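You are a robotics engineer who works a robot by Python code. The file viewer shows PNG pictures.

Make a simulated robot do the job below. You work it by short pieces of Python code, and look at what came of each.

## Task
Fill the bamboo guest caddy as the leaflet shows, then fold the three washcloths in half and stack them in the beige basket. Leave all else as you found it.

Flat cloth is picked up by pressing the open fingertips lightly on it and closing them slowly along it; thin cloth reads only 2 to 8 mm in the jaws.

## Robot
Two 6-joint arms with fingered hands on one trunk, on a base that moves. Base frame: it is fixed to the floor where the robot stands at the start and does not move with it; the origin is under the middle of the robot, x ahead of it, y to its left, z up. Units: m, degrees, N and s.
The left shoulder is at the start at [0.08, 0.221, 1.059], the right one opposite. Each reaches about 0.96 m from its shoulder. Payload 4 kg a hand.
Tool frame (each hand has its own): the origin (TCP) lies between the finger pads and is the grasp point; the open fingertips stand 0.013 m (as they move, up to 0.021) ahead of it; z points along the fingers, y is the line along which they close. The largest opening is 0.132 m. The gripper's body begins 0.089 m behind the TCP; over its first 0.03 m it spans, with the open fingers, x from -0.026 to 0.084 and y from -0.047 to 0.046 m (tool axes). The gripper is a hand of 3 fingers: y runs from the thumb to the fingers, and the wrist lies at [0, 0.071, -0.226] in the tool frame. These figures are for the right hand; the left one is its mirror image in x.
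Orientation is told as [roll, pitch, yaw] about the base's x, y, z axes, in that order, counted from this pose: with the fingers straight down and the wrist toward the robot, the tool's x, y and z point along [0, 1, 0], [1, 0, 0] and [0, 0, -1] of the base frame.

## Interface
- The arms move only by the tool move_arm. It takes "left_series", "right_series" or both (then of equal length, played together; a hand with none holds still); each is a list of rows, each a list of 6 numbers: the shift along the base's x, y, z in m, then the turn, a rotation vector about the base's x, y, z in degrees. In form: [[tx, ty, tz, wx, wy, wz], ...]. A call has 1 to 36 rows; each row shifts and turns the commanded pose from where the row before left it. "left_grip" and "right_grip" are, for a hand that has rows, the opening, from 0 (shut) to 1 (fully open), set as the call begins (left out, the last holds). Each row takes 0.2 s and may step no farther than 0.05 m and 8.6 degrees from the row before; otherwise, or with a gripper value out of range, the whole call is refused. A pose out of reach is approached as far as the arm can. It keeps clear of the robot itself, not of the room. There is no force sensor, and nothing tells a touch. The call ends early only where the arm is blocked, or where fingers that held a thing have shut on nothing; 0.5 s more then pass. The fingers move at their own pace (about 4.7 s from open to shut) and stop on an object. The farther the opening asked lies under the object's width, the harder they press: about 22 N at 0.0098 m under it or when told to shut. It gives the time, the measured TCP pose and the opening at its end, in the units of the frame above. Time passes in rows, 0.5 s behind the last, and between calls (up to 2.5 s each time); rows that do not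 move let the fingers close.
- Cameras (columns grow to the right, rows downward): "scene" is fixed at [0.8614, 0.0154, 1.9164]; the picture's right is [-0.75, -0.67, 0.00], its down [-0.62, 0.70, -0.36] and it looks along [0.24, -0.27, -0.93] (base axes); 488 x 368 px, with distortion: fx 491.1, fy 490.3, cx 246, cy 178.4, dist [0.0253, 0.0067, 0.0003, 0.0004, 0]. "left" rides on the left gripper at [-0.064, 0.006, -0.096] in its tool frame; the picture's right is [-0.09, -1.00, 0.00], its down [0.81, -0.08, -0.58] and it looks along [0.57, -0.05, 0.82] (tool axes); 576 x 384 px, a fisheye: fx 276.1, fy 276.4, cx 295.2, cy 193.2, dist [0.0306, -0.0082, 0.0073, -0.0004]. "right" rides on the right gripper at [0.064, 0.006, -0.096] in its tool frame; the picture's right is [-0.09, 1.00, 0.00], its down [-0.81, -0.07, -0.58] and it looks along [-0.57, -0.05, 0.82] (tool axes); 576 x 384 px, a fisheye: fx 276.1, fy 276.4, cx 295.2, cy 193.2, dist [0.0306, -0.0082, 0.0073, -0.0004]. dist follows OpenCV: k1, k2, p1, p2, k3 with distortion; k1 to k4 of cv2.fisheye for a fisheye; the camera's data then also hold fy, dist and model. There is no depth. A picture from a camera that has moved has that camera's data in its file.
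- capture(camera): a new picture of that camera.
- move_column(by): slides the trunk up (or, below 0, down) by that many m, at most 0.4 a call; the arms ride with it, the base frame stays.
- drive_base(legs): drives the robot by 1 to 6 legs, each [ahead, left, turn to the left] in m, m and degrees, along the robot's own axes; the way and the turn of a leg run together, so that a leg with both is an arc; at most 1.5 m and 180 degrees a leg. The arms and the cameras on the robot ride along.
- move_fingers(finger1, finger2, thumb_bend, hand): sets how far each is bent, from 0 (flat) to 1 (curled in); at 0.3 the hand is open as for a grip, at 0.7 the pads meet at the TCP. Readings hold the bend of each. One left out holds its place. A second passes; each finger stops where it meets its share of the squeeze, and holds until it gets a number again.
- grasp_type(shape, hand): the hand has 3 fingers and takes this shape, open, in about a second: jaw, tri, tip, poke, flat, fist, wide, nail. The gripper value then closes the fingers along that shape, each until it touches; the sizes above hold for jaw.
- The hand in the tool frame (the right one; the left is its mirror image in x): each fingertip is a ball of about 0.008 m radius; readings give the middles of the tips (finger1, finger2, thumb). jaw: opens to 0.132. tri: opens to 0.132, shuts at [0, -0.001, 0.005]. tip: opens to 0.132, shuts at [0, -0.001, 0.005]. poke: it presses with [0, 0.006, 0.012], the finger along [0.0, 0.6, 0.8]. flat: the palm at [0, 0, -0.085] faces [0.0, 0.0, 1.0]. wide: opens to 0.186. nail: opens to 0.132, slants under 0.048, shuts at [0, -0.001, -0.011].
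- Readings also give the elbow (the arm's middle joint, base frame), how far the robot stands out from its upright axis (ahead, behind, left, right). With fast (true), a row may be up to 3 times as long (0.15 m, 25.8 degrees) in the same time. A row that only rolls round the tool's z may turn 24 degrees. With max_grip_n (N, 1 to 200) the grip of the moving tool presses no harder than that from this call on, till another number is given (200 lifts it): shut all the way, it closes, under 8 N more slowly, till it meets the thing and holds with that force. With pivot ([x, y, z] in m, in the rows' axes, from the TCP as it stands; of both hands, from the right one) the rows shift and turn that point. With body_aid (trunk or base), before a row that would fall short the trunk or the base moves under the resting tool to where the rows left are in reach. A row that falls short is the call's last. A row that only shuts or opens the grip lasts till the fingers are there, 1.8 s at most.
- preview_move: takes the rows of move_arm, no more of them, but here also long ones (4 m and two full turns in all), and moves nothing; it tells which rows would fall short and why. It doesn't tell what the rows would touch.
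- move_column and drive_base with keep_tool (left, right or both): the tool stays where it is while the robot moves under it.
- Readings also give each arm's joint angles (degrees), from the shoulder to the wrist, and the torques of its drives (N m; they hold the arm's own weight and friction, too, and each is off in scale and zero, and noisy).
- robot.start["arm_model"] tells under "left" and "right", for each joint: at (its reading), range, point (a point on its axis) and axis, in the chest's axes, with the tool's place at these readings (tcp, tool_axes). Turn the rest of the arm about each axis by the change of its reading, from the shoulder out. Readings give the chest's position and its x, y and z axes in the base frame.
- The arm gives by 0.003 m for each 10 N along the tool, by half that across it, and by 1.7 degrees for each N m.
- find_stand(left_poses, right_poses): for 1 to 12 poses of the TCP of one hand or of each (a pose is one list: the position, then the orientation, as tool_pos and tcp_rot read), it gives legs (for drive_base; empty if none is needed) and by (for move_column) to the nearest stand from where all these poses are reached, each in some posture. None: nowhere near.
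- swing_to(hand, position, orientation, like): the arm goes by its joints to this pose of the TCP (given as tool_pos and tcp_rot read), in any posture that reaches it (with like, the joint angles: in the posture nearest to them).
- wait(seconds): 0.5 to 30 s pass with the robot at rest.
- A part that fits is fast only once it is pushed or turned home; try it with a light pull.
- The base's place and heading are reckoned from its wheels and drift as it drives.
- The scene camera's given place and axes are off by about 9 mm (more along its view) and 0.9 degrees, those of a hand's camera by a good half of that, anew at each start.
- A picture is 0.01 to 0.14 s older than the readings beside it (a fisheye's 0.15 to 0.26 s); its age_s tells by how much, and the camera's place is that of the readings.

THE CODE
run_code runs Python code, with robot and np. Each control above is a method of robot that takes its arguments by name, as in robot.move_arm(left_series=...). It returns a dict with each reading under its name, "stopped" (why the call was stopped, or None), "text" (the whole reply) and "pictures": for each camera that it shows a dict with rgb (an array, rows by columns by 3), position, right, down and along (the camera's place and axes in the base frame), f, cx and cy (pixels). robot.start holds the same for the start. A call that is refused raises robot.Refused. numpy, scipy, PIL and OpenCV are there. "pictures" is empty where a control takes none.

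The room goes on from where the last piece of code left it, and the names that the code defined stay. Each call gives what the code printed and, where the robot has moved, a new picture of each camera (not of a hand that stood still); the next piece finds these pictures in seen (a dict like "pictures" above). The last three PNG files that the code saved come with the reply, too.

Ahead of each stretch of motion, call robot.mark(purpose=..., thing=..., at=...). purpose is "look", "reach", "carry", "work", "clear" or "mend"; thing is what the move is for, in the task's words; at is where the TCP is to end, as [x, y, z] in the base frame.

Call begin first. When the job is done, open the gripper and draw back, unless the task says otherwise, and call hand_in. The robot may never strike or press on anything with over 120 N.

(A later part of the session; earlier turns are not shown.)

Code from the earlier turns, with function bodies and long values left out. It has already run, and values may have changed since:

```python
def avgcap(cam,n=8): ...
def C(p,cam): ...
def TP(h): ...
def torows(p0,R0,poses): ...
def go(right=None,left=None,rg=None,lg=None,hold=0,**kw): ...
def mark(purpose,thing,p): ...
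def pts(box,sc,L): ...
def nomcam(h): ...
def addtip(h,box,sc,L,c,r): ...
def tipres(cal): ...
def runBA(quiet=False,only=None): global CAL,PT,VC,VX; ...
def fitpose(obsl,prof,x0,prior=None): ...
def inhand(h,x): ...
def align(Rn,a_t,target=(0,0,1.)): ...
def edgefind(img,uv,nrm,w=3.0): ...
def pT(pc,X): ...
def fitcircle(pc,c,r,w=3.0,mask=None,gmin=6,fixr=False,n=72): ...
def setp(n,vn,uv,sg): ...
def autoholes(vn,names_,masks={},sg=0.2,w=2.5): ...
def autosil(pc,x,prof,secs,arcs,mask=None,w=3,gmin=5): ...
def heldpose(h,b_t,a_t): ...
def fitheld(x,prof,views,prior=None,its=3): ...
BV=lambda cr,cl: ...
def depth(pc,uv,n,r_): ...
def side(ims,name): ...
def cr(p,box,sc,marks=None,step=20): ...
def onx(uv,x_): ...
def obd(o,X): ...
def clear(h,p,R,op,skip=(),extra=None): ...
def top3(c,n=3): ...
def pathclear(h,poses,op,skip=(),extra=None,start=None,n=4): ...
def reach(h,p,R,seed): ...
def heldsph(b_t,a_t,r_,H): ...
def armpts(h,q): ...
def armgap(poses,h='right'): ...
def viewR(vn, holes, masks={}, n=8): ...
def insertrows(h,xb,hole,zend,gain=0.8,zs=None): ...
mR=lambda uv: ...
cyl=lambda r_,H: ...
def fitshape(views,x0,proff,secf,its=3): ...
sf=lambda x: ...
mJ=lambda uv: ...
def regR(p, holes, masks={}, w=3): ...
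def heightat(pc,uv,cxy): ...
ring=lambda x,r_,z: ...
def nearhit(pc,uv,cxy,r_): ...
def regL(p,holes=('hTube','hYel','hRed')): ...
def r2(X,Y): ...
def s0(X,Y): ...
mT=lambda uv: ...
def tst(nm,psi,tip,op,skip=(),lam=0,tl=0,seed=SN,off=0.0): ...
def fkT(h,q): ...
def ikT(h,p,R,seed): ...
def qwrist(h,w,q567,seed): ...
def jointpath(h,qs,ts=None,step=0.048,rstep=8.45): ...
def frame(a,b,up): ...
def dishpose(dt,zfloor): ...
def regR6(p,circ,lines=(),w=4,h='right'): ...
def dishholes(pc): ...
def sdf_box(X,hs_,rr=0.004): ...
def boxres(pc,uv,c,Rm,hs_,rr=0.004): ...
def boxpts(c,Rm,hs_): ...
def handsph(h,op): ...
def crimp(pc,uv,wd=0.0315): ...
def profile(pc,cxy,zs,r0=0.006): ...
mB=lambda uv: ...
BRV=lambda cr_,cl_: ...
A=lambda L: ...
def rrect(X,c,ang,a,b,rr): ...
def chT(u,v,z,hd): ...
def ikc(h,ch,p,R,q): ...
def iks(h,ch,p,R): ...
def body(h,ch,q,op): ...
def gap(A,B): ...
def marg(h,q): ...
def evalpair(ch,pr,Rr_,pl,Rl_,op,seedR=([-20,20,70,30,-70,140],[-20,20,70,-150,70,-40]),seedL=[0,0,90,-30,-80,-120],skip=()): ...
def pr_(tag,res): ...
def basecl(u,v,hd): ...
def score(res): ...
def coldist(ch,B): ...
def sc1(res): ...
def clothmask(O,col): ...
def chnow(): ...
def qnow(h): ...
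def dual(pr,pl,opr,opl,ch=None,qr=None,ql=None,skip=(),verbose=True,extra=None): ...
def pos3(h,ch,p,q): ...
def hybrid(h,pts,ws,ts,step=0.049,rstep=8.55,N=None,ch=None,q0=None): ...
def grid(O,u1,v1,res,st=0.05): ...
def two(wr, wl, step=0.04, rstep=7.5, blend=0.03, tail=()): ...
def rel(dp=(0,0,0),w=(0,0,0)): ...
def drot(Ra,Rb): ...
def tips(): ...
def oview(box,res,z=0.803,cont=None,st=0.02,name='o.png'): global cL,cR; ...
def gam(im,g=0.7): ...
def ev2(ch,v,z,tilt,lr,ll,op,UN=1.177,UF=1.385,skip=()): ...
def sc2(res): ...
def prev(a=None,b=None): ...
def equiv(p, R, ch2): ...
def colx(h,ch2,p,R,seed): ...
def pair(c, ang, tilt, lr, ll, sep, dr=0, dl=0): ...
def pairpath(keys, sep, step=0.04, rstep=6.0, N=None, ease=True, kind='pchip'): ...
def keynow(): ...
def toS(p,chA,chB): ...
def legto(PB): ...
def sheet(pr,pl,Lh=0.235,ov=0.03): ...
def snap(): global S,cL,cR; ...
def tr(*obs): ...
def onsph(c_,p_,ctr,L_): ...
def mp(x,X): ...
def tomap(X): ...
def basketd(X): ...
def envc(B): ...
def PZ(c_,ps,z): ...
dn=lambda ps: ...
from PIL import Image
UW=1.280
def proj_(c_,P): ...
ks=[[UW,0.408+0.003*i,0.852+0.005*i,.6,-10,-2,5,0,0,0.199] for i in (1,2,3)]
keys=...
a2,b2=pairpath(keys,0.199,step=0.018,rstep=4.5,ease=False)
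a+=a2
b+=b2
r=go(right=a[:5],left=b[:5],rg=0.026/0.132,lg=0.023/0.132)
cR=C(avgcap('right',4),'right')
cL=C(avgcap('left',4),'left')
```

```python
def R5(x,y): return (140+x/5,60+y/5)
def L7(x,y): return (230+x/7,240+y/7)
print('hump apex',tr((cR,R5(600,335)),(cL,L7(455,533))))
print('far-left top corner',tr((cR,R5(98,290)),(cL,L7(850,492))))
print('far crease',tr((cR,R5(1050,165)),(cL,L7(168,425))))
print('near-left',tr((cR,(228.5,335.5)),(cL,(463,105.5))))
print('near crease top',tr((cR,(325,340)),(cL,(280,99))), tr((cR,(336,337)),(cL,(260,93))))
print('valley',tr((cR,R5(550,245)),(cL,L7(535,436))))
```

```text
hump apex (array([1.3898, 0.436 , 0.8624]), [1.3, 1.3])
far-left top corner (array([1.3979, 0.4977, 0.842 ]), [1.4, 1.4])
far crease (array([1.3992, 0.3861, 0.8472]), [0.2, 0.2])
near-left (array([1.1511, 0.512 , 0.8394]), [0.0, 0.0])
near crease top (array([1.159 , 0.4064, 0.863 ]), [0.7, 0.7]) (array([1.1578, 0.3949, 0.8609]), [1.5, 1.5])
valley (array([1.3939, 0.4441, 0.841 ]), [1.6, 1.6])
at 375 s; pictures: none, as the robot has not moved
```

```python
for end in ([0.98,0.40,1.03,0,4,0,4,0,0,0.21],[0.97,0.39,1.0,0,0,0,2,0,0,0.21],[0.97,0.38,0.98,0,0,0,0,0,0,0.21]):
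    keys=[keynow(),[1.268,0.432,0.945,.6,-1,-2,7,0,0,0.199],[1.20,0.44,0.99,.4,5,-2,7,0,0,0.2],[1.08,0.43,1.01,0.2,6,-1,5,0,0,0.205],end]
    a,b=pairpath(keys,0.199,step=0.026,rstep=4.5)
    dual(a,b,0.132,0.132)
    dual(a[4:],b[4:],0.132,0.132)
```

```text
17 rows err 0.0348 dq 6.5 col 0.066 gap (0.041, 0) marg {'right': (8, 'j', 5, 'row', 16), 'left': (0, 'j', 2, 'row', 14)} 
   near [(('r', 'leaf'), (0.001, 1)), (('l', 'rb2'), (0.017, 0)), (('l', 'wallL'), (0.024, 6)), (('r', 'rb2'), (0.024, 12)), (('r', 'wallL'), (0.027, 6)), (('r', 'back'), (0.029, 0))] 
   q [-33.   9. 120.  14. -87. 164.] [ -33.  -25.  147.  -48. -111. -116.]
13 rows err 0.0348 dq 23.4 col 0.066 gap (0.053, 0) marg {'right': (8, 'j', 5, 'row', 12), 'left': (0, 'j', 2, 'row', 10)} 
   near [(('l', 'wallL'), (0.024, 2)), (('r', 'rb2'), (0.024, 8)), (('r', 'wallL'), (0.027, 2)), (('l', 'rb2'), (0.034, 0)), (('r', 'leaf'), (0.037, 0)), (('r', 'yb2'), (0.069, 9))] 
   q [-33.   9. 120.  14. -87. 164.] [ -33.  -25.  147.  -48. -111. -116.]
17 rows err 0.0141 dq 6.7 col 0.068 gap (0.041, 0) marg {'right': (7, 'j', 5, 'row', 16), 'left': (0, 'j', 2, 'row', 14)} 
   near [(('r', 'leaf'), (0.002, 1)), (('l', 'rb2'), (0.017, 0)), (('r', 'rb2'), (0.018, 12)), (('l', 'wallL'), (0.025, 6)), (('r', 'wallL'), (0.027, 6)), (('r', 'back'), (0.029, 0))] 
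   q [-35.   7. 117.  12. -86. 165.] [ -32.  -28.  147.  -42. -109. -113.]
13 rows err 0.0141 dq 24.1 col 0.068 gap (0.053, 0) marg {'right': (7, 'j', 5, 'row', 12), 'left': (0, 'j', 2, 'row', 10)} 
   near [(('r', 'rb2'), (0.018, 8)), (('l', 'wallL'), (0.025, 2)), (('r', 'wallL'), (0.027, 2)), (('l', 'rb2'), (0.035, 0)), (('r', 'leaf'), (0.039, 0)), (('r', 'yb2'), (0.065, 9))] 
   q [-35.   7. 117.  12. -86. 165.] [ -32.  -28.  147.  -42. -109. -113.]
17 rows err 0.0001 dq 6.8 col 0.072 gap (0.041, 0) marg {'right': (8, 'j', 5, 'row', 16), 'left': (2, 'j', 2, 'row', 16)} 
   near [(('r', 'leaf'), (0.002, 1)), (('r', 'rb2'), (0.014, 12)), (('l', 'rb2'), (0.017, 0)), (('l', 'wallL'), (0.025, 6)), (('r', 'wallL'), (0.027, 6)), (('r', 'back'), (0.029, 0))] 
   q [-34.   5. 117.  12. -83. 164.] [ -35.  -28.  145.  -43. -110. -110.]
13 rows err 0.0001 dq 24.6 col 0.072 gap (0.054, 0) marg {'right': (8, 'j', 5, 'row', 12), 'left': (2, 'j', 2, 'row', 12)} 
   near [(('r', 'rb2'), (0.014, 8)), (('l', 'wallL'), (0.025, 2)), (('r', 'wallL'), (0.027, 2)), (('l', 'rb2'), (0.036, 0)), (('r', 'leaf'), (0.041, 0)), (('r', 'yb2'), (0.061, 9))] 
   q [-34.   5. 117.  12. -83. 164.] [ -35.  -28.  145.  -43. -110. -110.]
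at 375 s; pictures: none, as the robot has not moved
```

```python
for mid,end in (([1.19,0.44,1.02,.4,8,-2,8,0,0,0.2],[1.09,0.43,1.10,0,12,-2,8,0,0,0.205]),
                ([1.19,0.44,1.02,.4,8,-2,8,-3,0,0.2],[1.09,0.43,1.10,0,12,-2,0,-10,0,0.22]),
                ([1.19,0.44,1.02,.4,8,-2,5,3,0,0.205],[1.09,0.43,1.10,0,12,-2,-4,10,0,0.22]),
                ([1.20,0.44,1.02,.4,10,-2,5,0,0,0.205],[1.11,0.43,1.11,0,20,-2,0,0,0,0.22]),
                ):
    keys=[keynow(),[1.266,0.432,0.945,.6,0,-2,7,0,0,0.199],mid,end]
    a,b=pairpath(keys,0.199,step=0.024,rstep=4.5)
    dual(a,b,0.07,0.07)
    dual(a[-1:],b[-1:],0.132,0.132,qr=ikc('right',chnow(),*a[-1],qnow('right'))[0],ql=ikc('left',chnow(),*b[-1],qnow('left'))[0])
    print()
```

```text
15 rows err 0.0001 dq 5.9 col 0.088 gap (0.041, 0) marg {'right': (16, 'j', 5, 'row', 14), 'left': (1, 'j', 4, 'row', 14)} 
   near [(('r', 'leaf'), (0.02, 0)), (('r', 'back'), (0.03, 0)), (('l', 'rb2'), (0.039, 0)), (('l', 'basket'), (0.041, 0)), (('r', 'basket'), (0.042, 0)), (('l', 'wallL'), (0.049, 7))] 
   q [-20.  20. 115.  24. -88. 156.] [ -35.   -1.  143.  -59. -114. -129.]
1 rows err 0.0001 dq 0.0 col 0.088 gap (0.095, 0) marg {'right': (16, 'j', 5, 'row', 0), 'left': (1, 'j', 4, 'row', 0)} 
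   near [(('l', 'wallL'), (0.033, 0)), (('r', 'wallL'), (0.036, 0)), (('r', 'rb2'), (0.093, 0)), (('r', 'yb2'), (0.119, 0)), (('l', 'rb2'), (0.171, 0)), (('r', 'soap'), (0.178, 0))] 
   q [-20.  20. 115.  24. -88. 156.] [ -35.   -1.  143.  -59. -114. -129.]

15 rows err 0.0188 dq 6.0 col 0.101 gap (0.041, 0) marg {'right': (8, 'j', 5, 'row', 14), 'left': (0, 'j', 4, 'row', 12)} 
   near [(('r', 'leaf'), (0.02, 0)), (('r', 'back'), (0.03, 0)), (('l', 'rb2'), (0.039, 0)), (('r', 'basket'), (0.042, 0)), (('l', 'basket'), (0.042, 0)), (('l', 'wallL'), (0.049, 7))] 
   q [-22.  19. 116.  15. -85. 164.] [ -35.    3.  140.  -63. -115. -136.]
1 rows err 0.0188 dq 0.0 col 0.101 gap (0.067, 0) marg {'right': (8, 'j', 5, 'row', 0), 'left': (0, 'j', 4, 'row', 0)} 
   near [(('l', 'wallL'), (0.025, 0)), (('r', 'wallL'), (0.038, 0)), (('r', 'rb2'), (0.094, 0)), (('r', 'yb2'), (0.12, 0)), (('l', 'rb2'), (0.177, 0)), (('r', 'green'), (0.179, 0))] 
   q [-22.  19. 116.  15. -85. 164.] [ -35.    3.  140.  -63. -115. -136.]

15 rows err 0.0277 dq 6.0 col 0.109 gap (0.041, 0) marg {'right': (24, 'j', 4, 'row', 14), 'left': (0, 'j', 4, 'row', 11)} 
   near [(('r', 'leaf'), (0.02, 0)), (('r', 'back'), (0.03, 0)), (('l', 'rb2'), (0.039, 0)), (('r', 'basket'), (0.042, 0)), (('l', 'basket'), (0.042, 0)), (('l', 'wallL'), (0.049, 7))] 
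   q [-18.  22. 112.  33. -91. 147.] [ -35.    5.  137.  -65. -115. -140.]
1 rows err 0.0277 dq 0.0 col 0.109 gap (0.083, 0) marg {'right': (24, 'j', 4, 'row', 0), 'left': (0, 'j', 4, 'row', 0)} 
   near [(('l', 'wallL'), (0.022, 0)), (('r', 'wallL'), (0.037, 0)), (('r', 'rb2'), (0.097, 0)), (('r', 'yb2'), (0.121, 0)), (('l', 'rb2'), (0.177, 0)), (('r', 'green'), (0.178, 0))] 
   q [-18.  22. 112.  33. -91. 147.] [ -35.    5.  137.  -65. -115. -140.]

14 rows err 0.0001 dq 6.3 col 0.105 gap (0.041, 0) marg {'right': (20, 'j', 5, 'row', 13), 'left': (1, 'j', 4, 'row', 13)} 
   near [(('r', 'leaf'), (0.02, 0)), (('r', 'back'), (0.03, 0)), (('l', 'rb2'), (0.039, 0)), (('l', 'basket'), (0.042, 0)), (('r', 'basket'), (0.043, 0)), (('l', 'wallL'), (0.05, 5))] 
   q [-15.  18. 116.  32. -81. 152.] [ -40.    4.  136.  -72. -114. -135.]
1 rows err 0.0000 dq 0.0 col 0.105 gap (0.077, 0) marg {'right': (20, 'j', 5, 'row', 0), 'left': (1, 'j', 4, 'row', 0)} 
   near [(('l', 'wallL'), (0.035, 0)), (('r', 'wallL'), (0.039, 0)), (('r', 'rb2'), (0.102, 0)), (('r', 'yb2'), (0.126, 0)), (('l', 'rb2'), (0.164, 0)), (('r', 'soap'), (0.172, 0))] 
   q [-15.  18. 116.  32. -81. 152.] [ -40.    4.  136.  -72. -114. -135.]
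at 375 s; pictures: none, as the robot has not moved
```

```python
keys=[keynow(),[1.266,0.432,0.945,.6,0,-2,7,0,0,0.199],[1.19,0.438,1.025,.4,9,-2,11,1,0,0.2],[1.09,0.43,1.12,0,16,-2,15,4,0,0.205]]
a,b=pairpath(keys,0.199,step=0.021,rstep=4.5)
dual(a,b,0.07,0.07)
dual(a[7:],b[7:],0.132,0.132,qr=ikc('right',chnow(),*a[7],qnow('right'))[0],ql=ikc('left',chnow(),*b[7],qnow('left'))[0])
dual(a[-1:],b[-1:],0.132,0.132,qr=ikc('right',chnow(),*a[-1],qnow('right'))[0],ql=ikc('left',chnow(),*b[-1],qnow('left'))[0])
prev(a,b)
```

```text
17 rows err 0.0012 dq 5.4 col 0.071 gap (0.041, 0) marg {'right': (19, 'j', 5, 'row', 16), 'left': (0, 'j', 2, 'row', 16)} 
   near [(('r', 'leaf'), (0.02, 0)), (('r', 'back'), (0.03, 0)), (('l', 'rb2'), (0.039, 0)), (('l', 'basket'), (0.041, 0)), (('r', 'basket'), (0.042, 0)), (('l', 'wallL'), (0.051, 6))] 
   q [-18.  20. 117.  30. -88. 153.] [ -38.   -3.  147.  -63. -111. -124.]
10 rows err 0.0012 dq 4.0 col 0.071 gap (0.068, 0) marg {'right': (19, 'j', 5, 'row', 9), 'left': (0, 'j', 2, 'row', 9)} 
   near [(('l', 'wallL'), (0.027, 3)), (('r', 'wallL'), (0.029, 2)), (('l', 'rb2'), (0.047, 0)), (('r', 'leaf'), (0.072, 0)), (('r', 'rb2'), (0.093, 5)), (('l', 'yb2'), (0.094, 0))] 
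   q [-18.  20. 117.  30. -88. 153.] [ -38.   -3.  147.  -63. -111. -124.]
1 rows err 0.0012 dq 0.0 col 0.071 gap (0.121, 0) marg {'right': (19, 'j', 5, 'row', 0), 'left': (0, 'j', 2, 'row', 0)} 
   near [(('l', 'wallL'), (0.034, 0)), (('r', 'wallL'), (0.037, 0)), (('r', 'rb2'), (0.108, 0)), (('r', 'yb2'), (0.131, 0)), (('r', 'soap'), (0.177, 0)), (('l', 'rb2'), (0.178, 0))] 
   q [-18.  20. 117.  30. -88. 153.] [ -38.   -3.  147.  -63. -111. -124.]
left hand would fall short: row 17 (row 17: joint 3 at its end (1 is at the shoulder); short by 0.003 m and 0.0 degrees; the last pose is in reach with the trunk moved by 0.05 m; with body_aid the robot looks for a place from which the rows are in reach)
at 375 s; pictures: scene
```

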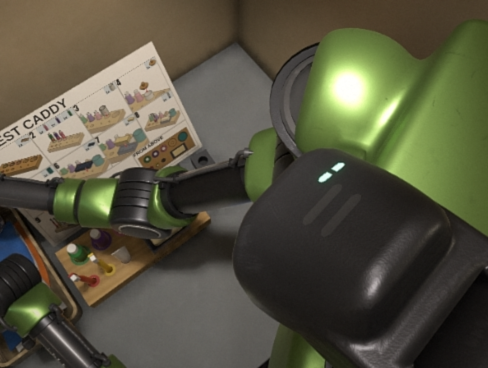

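```python
keys=[keynow(),[1.268,0.432,0.945,.6,0,-2,7,0,0,0.199],[1.20,0.438,1.025,.4,9,-2,10,1,0,0.2],[1.11,0.432,1.12,0,16,-2,13,4,0,0.2]]
a,b=pairpath(keys,0.199,step=0.019,rstep=4.5)
dual(a,b,0.07,0.07)
k={}
for h,ps in(('right',a),('left',b)): k[h+'_series']=torows(*TP(h),ps)
t=robot.preview_move(**k)['text']; print(t[:200])
if 'every row is in reach' in t:
    mark('clear','washcloths',a[-1][0])
    r=go(right=a,left=b,rg=1,lg=1)
    cR=C(avgcap('right',4),'right'); cL=C(avgcap('left',4),'left')
    Image.fromarray(cR['rgb']).resize((1152,768),Image.LANCZOS).save('r.png')
    Image.fromarray(cL['rgb']).resize((1152,768),Image.LANCZOS).save('l.png')
```

```text
18 rows err 0.0002 dq 4.7 col 0.088 gap (0.041, 0) marg {'right': (20, 'j', 5, 'row', 17), 'left': (3, 'j', 4, 'row', 16)} 
   near [(('r', 'leaf'), (0.02, 0)), (('r', 'back'), (0.029, 0)), (('l', 'rb2'), (0.039, 0)), (('l', 'basket'), (0.04, 0)), (('r', 'basket'), (0.041, 0)), (('l', 'wallL'), (0.051, 6))] 
   q [-17.  22. 115.  32. -88. 152.] [ -37.    2.  143.  -63. -112. -126.]
every row is in reach
left fingertips at the last pose, as now bent (base frame): [[1.059, 0.225, 1.107], [1.082, 0.222, 1.113], [1.075, 0.262, 1.122]]
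right fingertips at the last pose, as now bent (
t 378.7 stopped None
  right [1.21   0.4328 1.1206] err mm [-0.   0.8  0.6] deg 0.09 open 0.1313 q [-16.7, 21.8, 0.0, 114.9, 31.5, -87.9, 152.0]
  left [1.0099 0.4322 1.1199] err mm [-0.1  0.2 -0.1] deg 0.12 open 0.1319 q [-37.4, 1.5, 0.0, 143.0, -63.6, -111.9, -126.0]
at 379 s; pictures: scene, right, left, r.png, l.png
```

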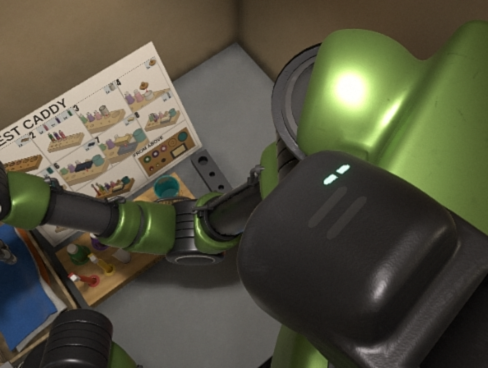

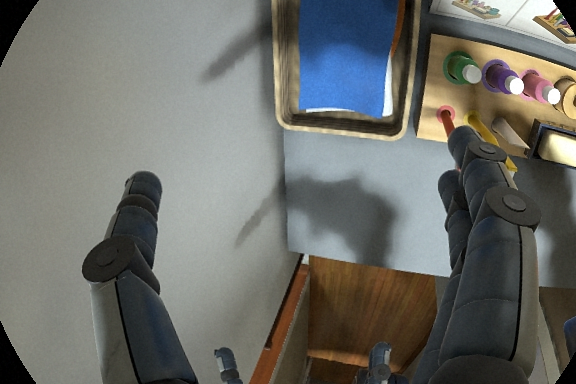

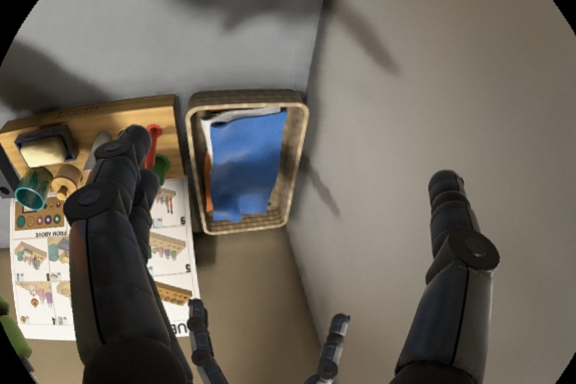

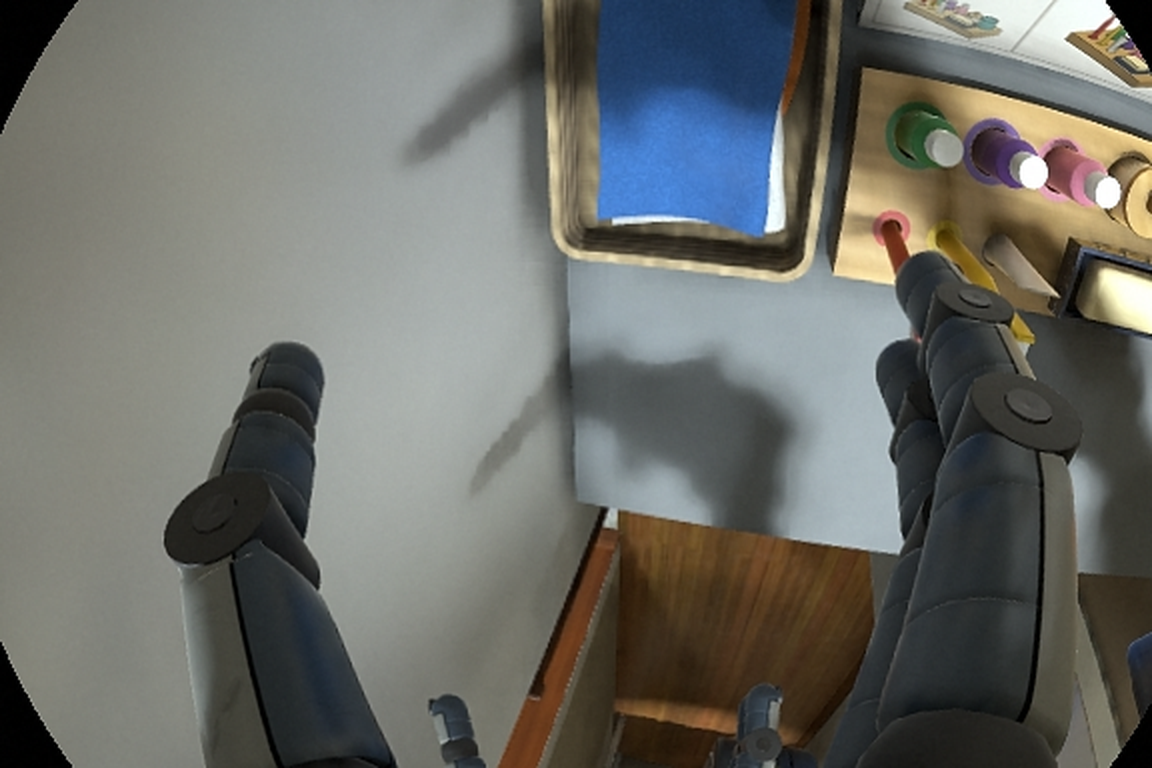

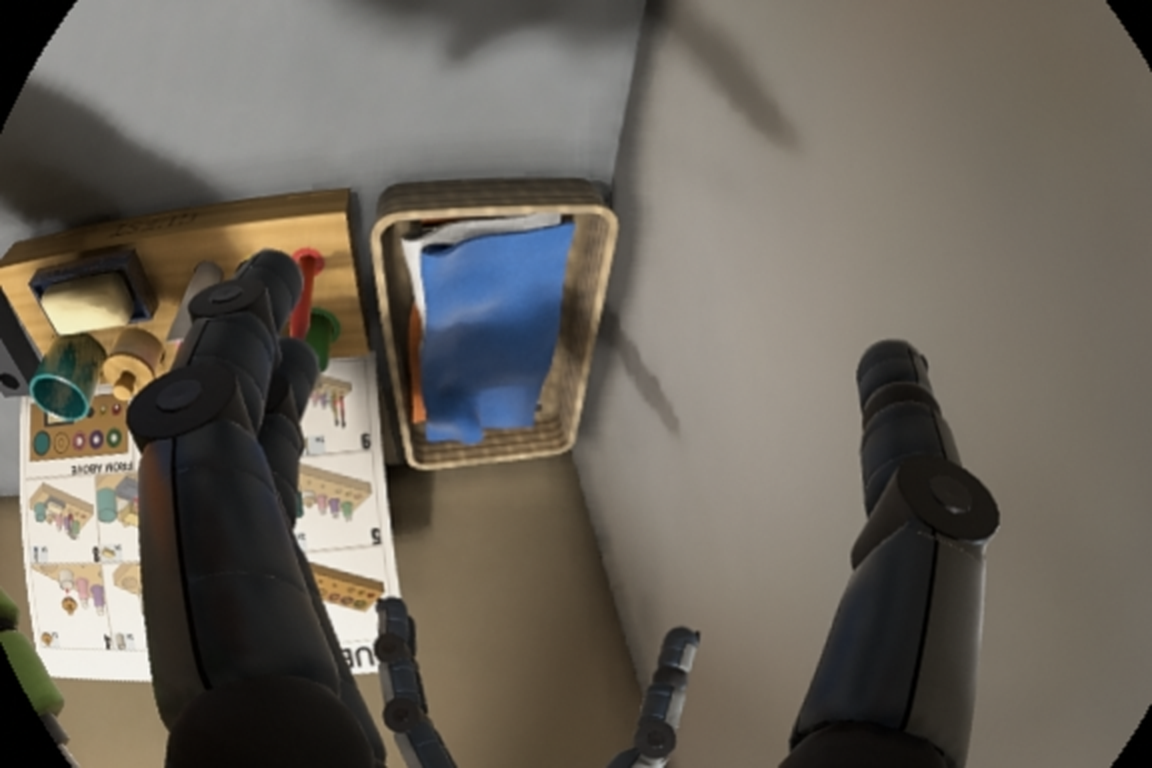

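```python
cR=C(avgcap('right',4),'right'); cL=C(avgcap('left',4),'left'); sc=avgcap('scene',4)
Image.fromarray(cR['rgb'][0:190,270:576]).resize((1224,760),Image.LANCZOS).save('r.png')
Image.fromarray(cL['rgb'][80:250,0:320]).resize((1280,680),Image.LANCZOS).save('l.png')
Image.fromarray(sc['rgb'][130:368,0:260]).resize((1040,952),Image.LANCZOS).save('s.png')
```

```text
at 379 s; pictures: r.png, l.png, s.png
```

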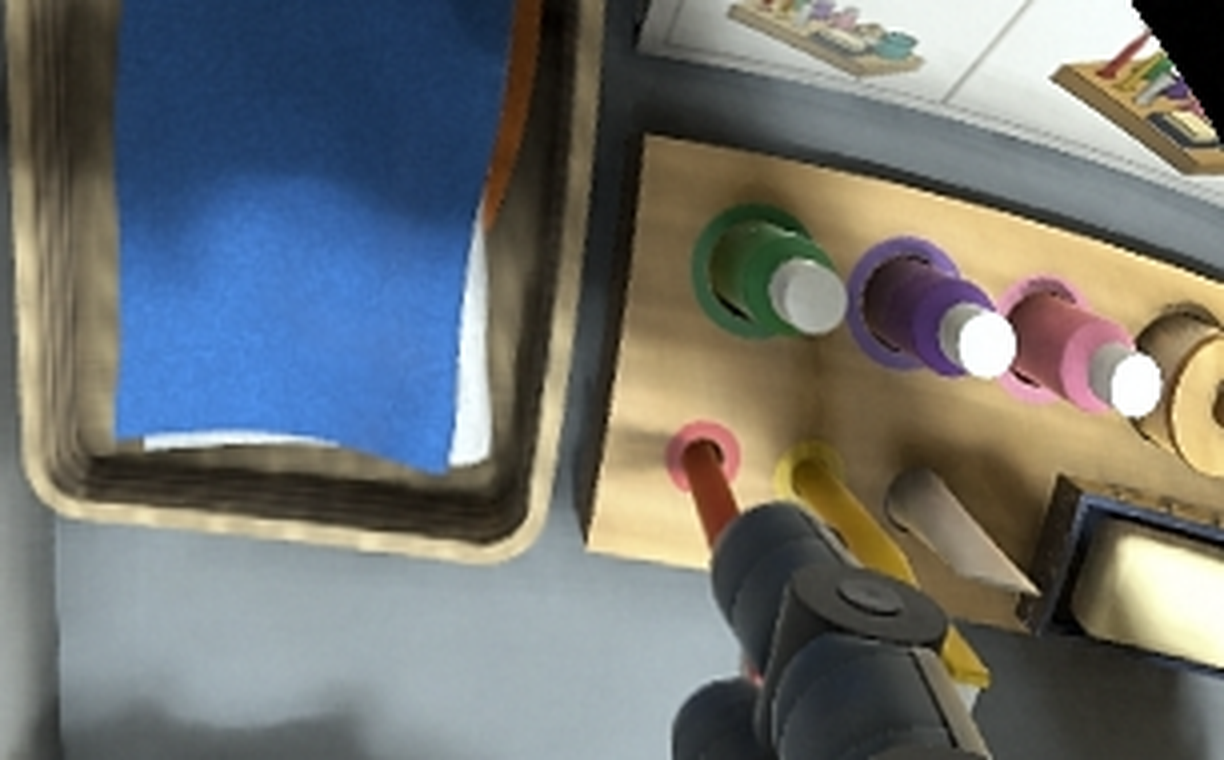

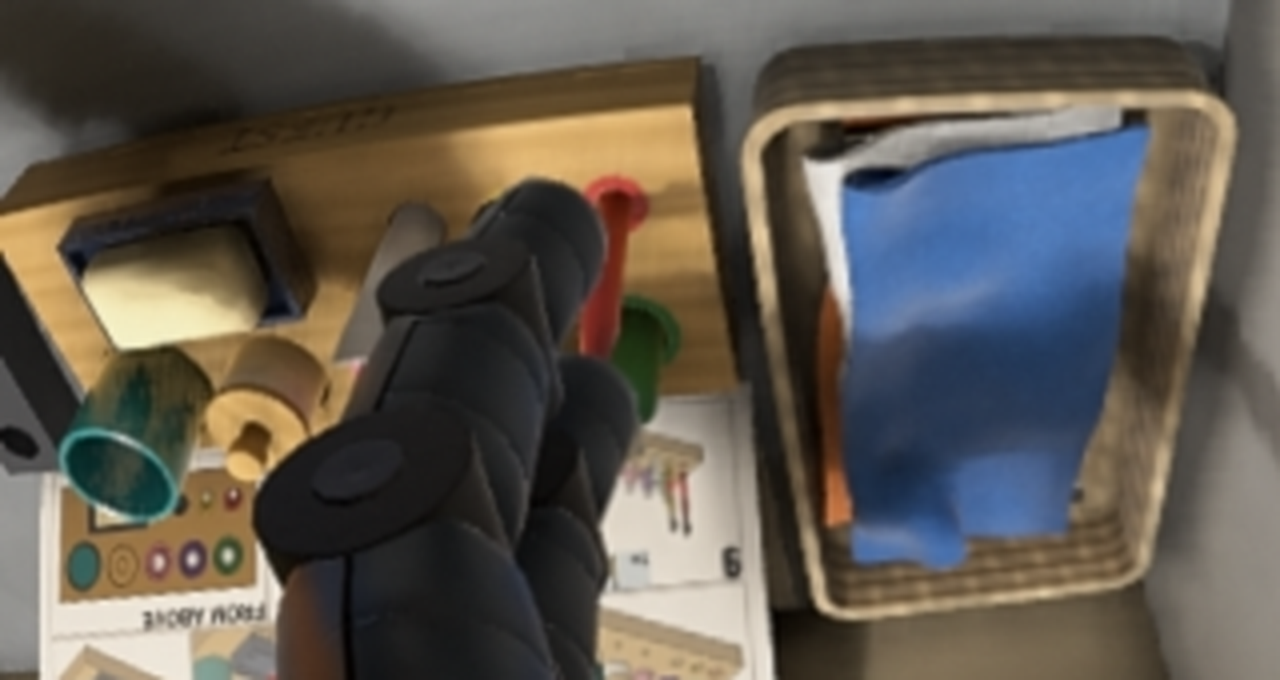

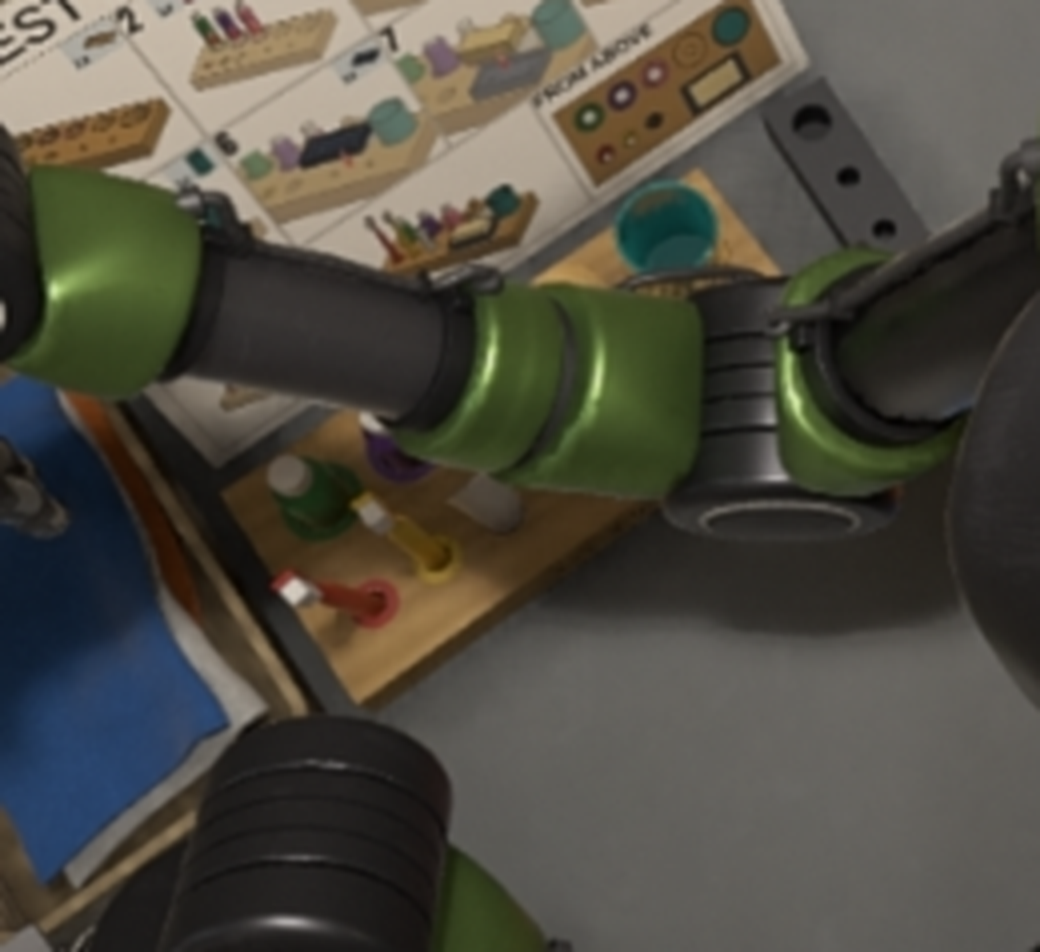

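Request:
hand_in()

```text
Handed in.
```

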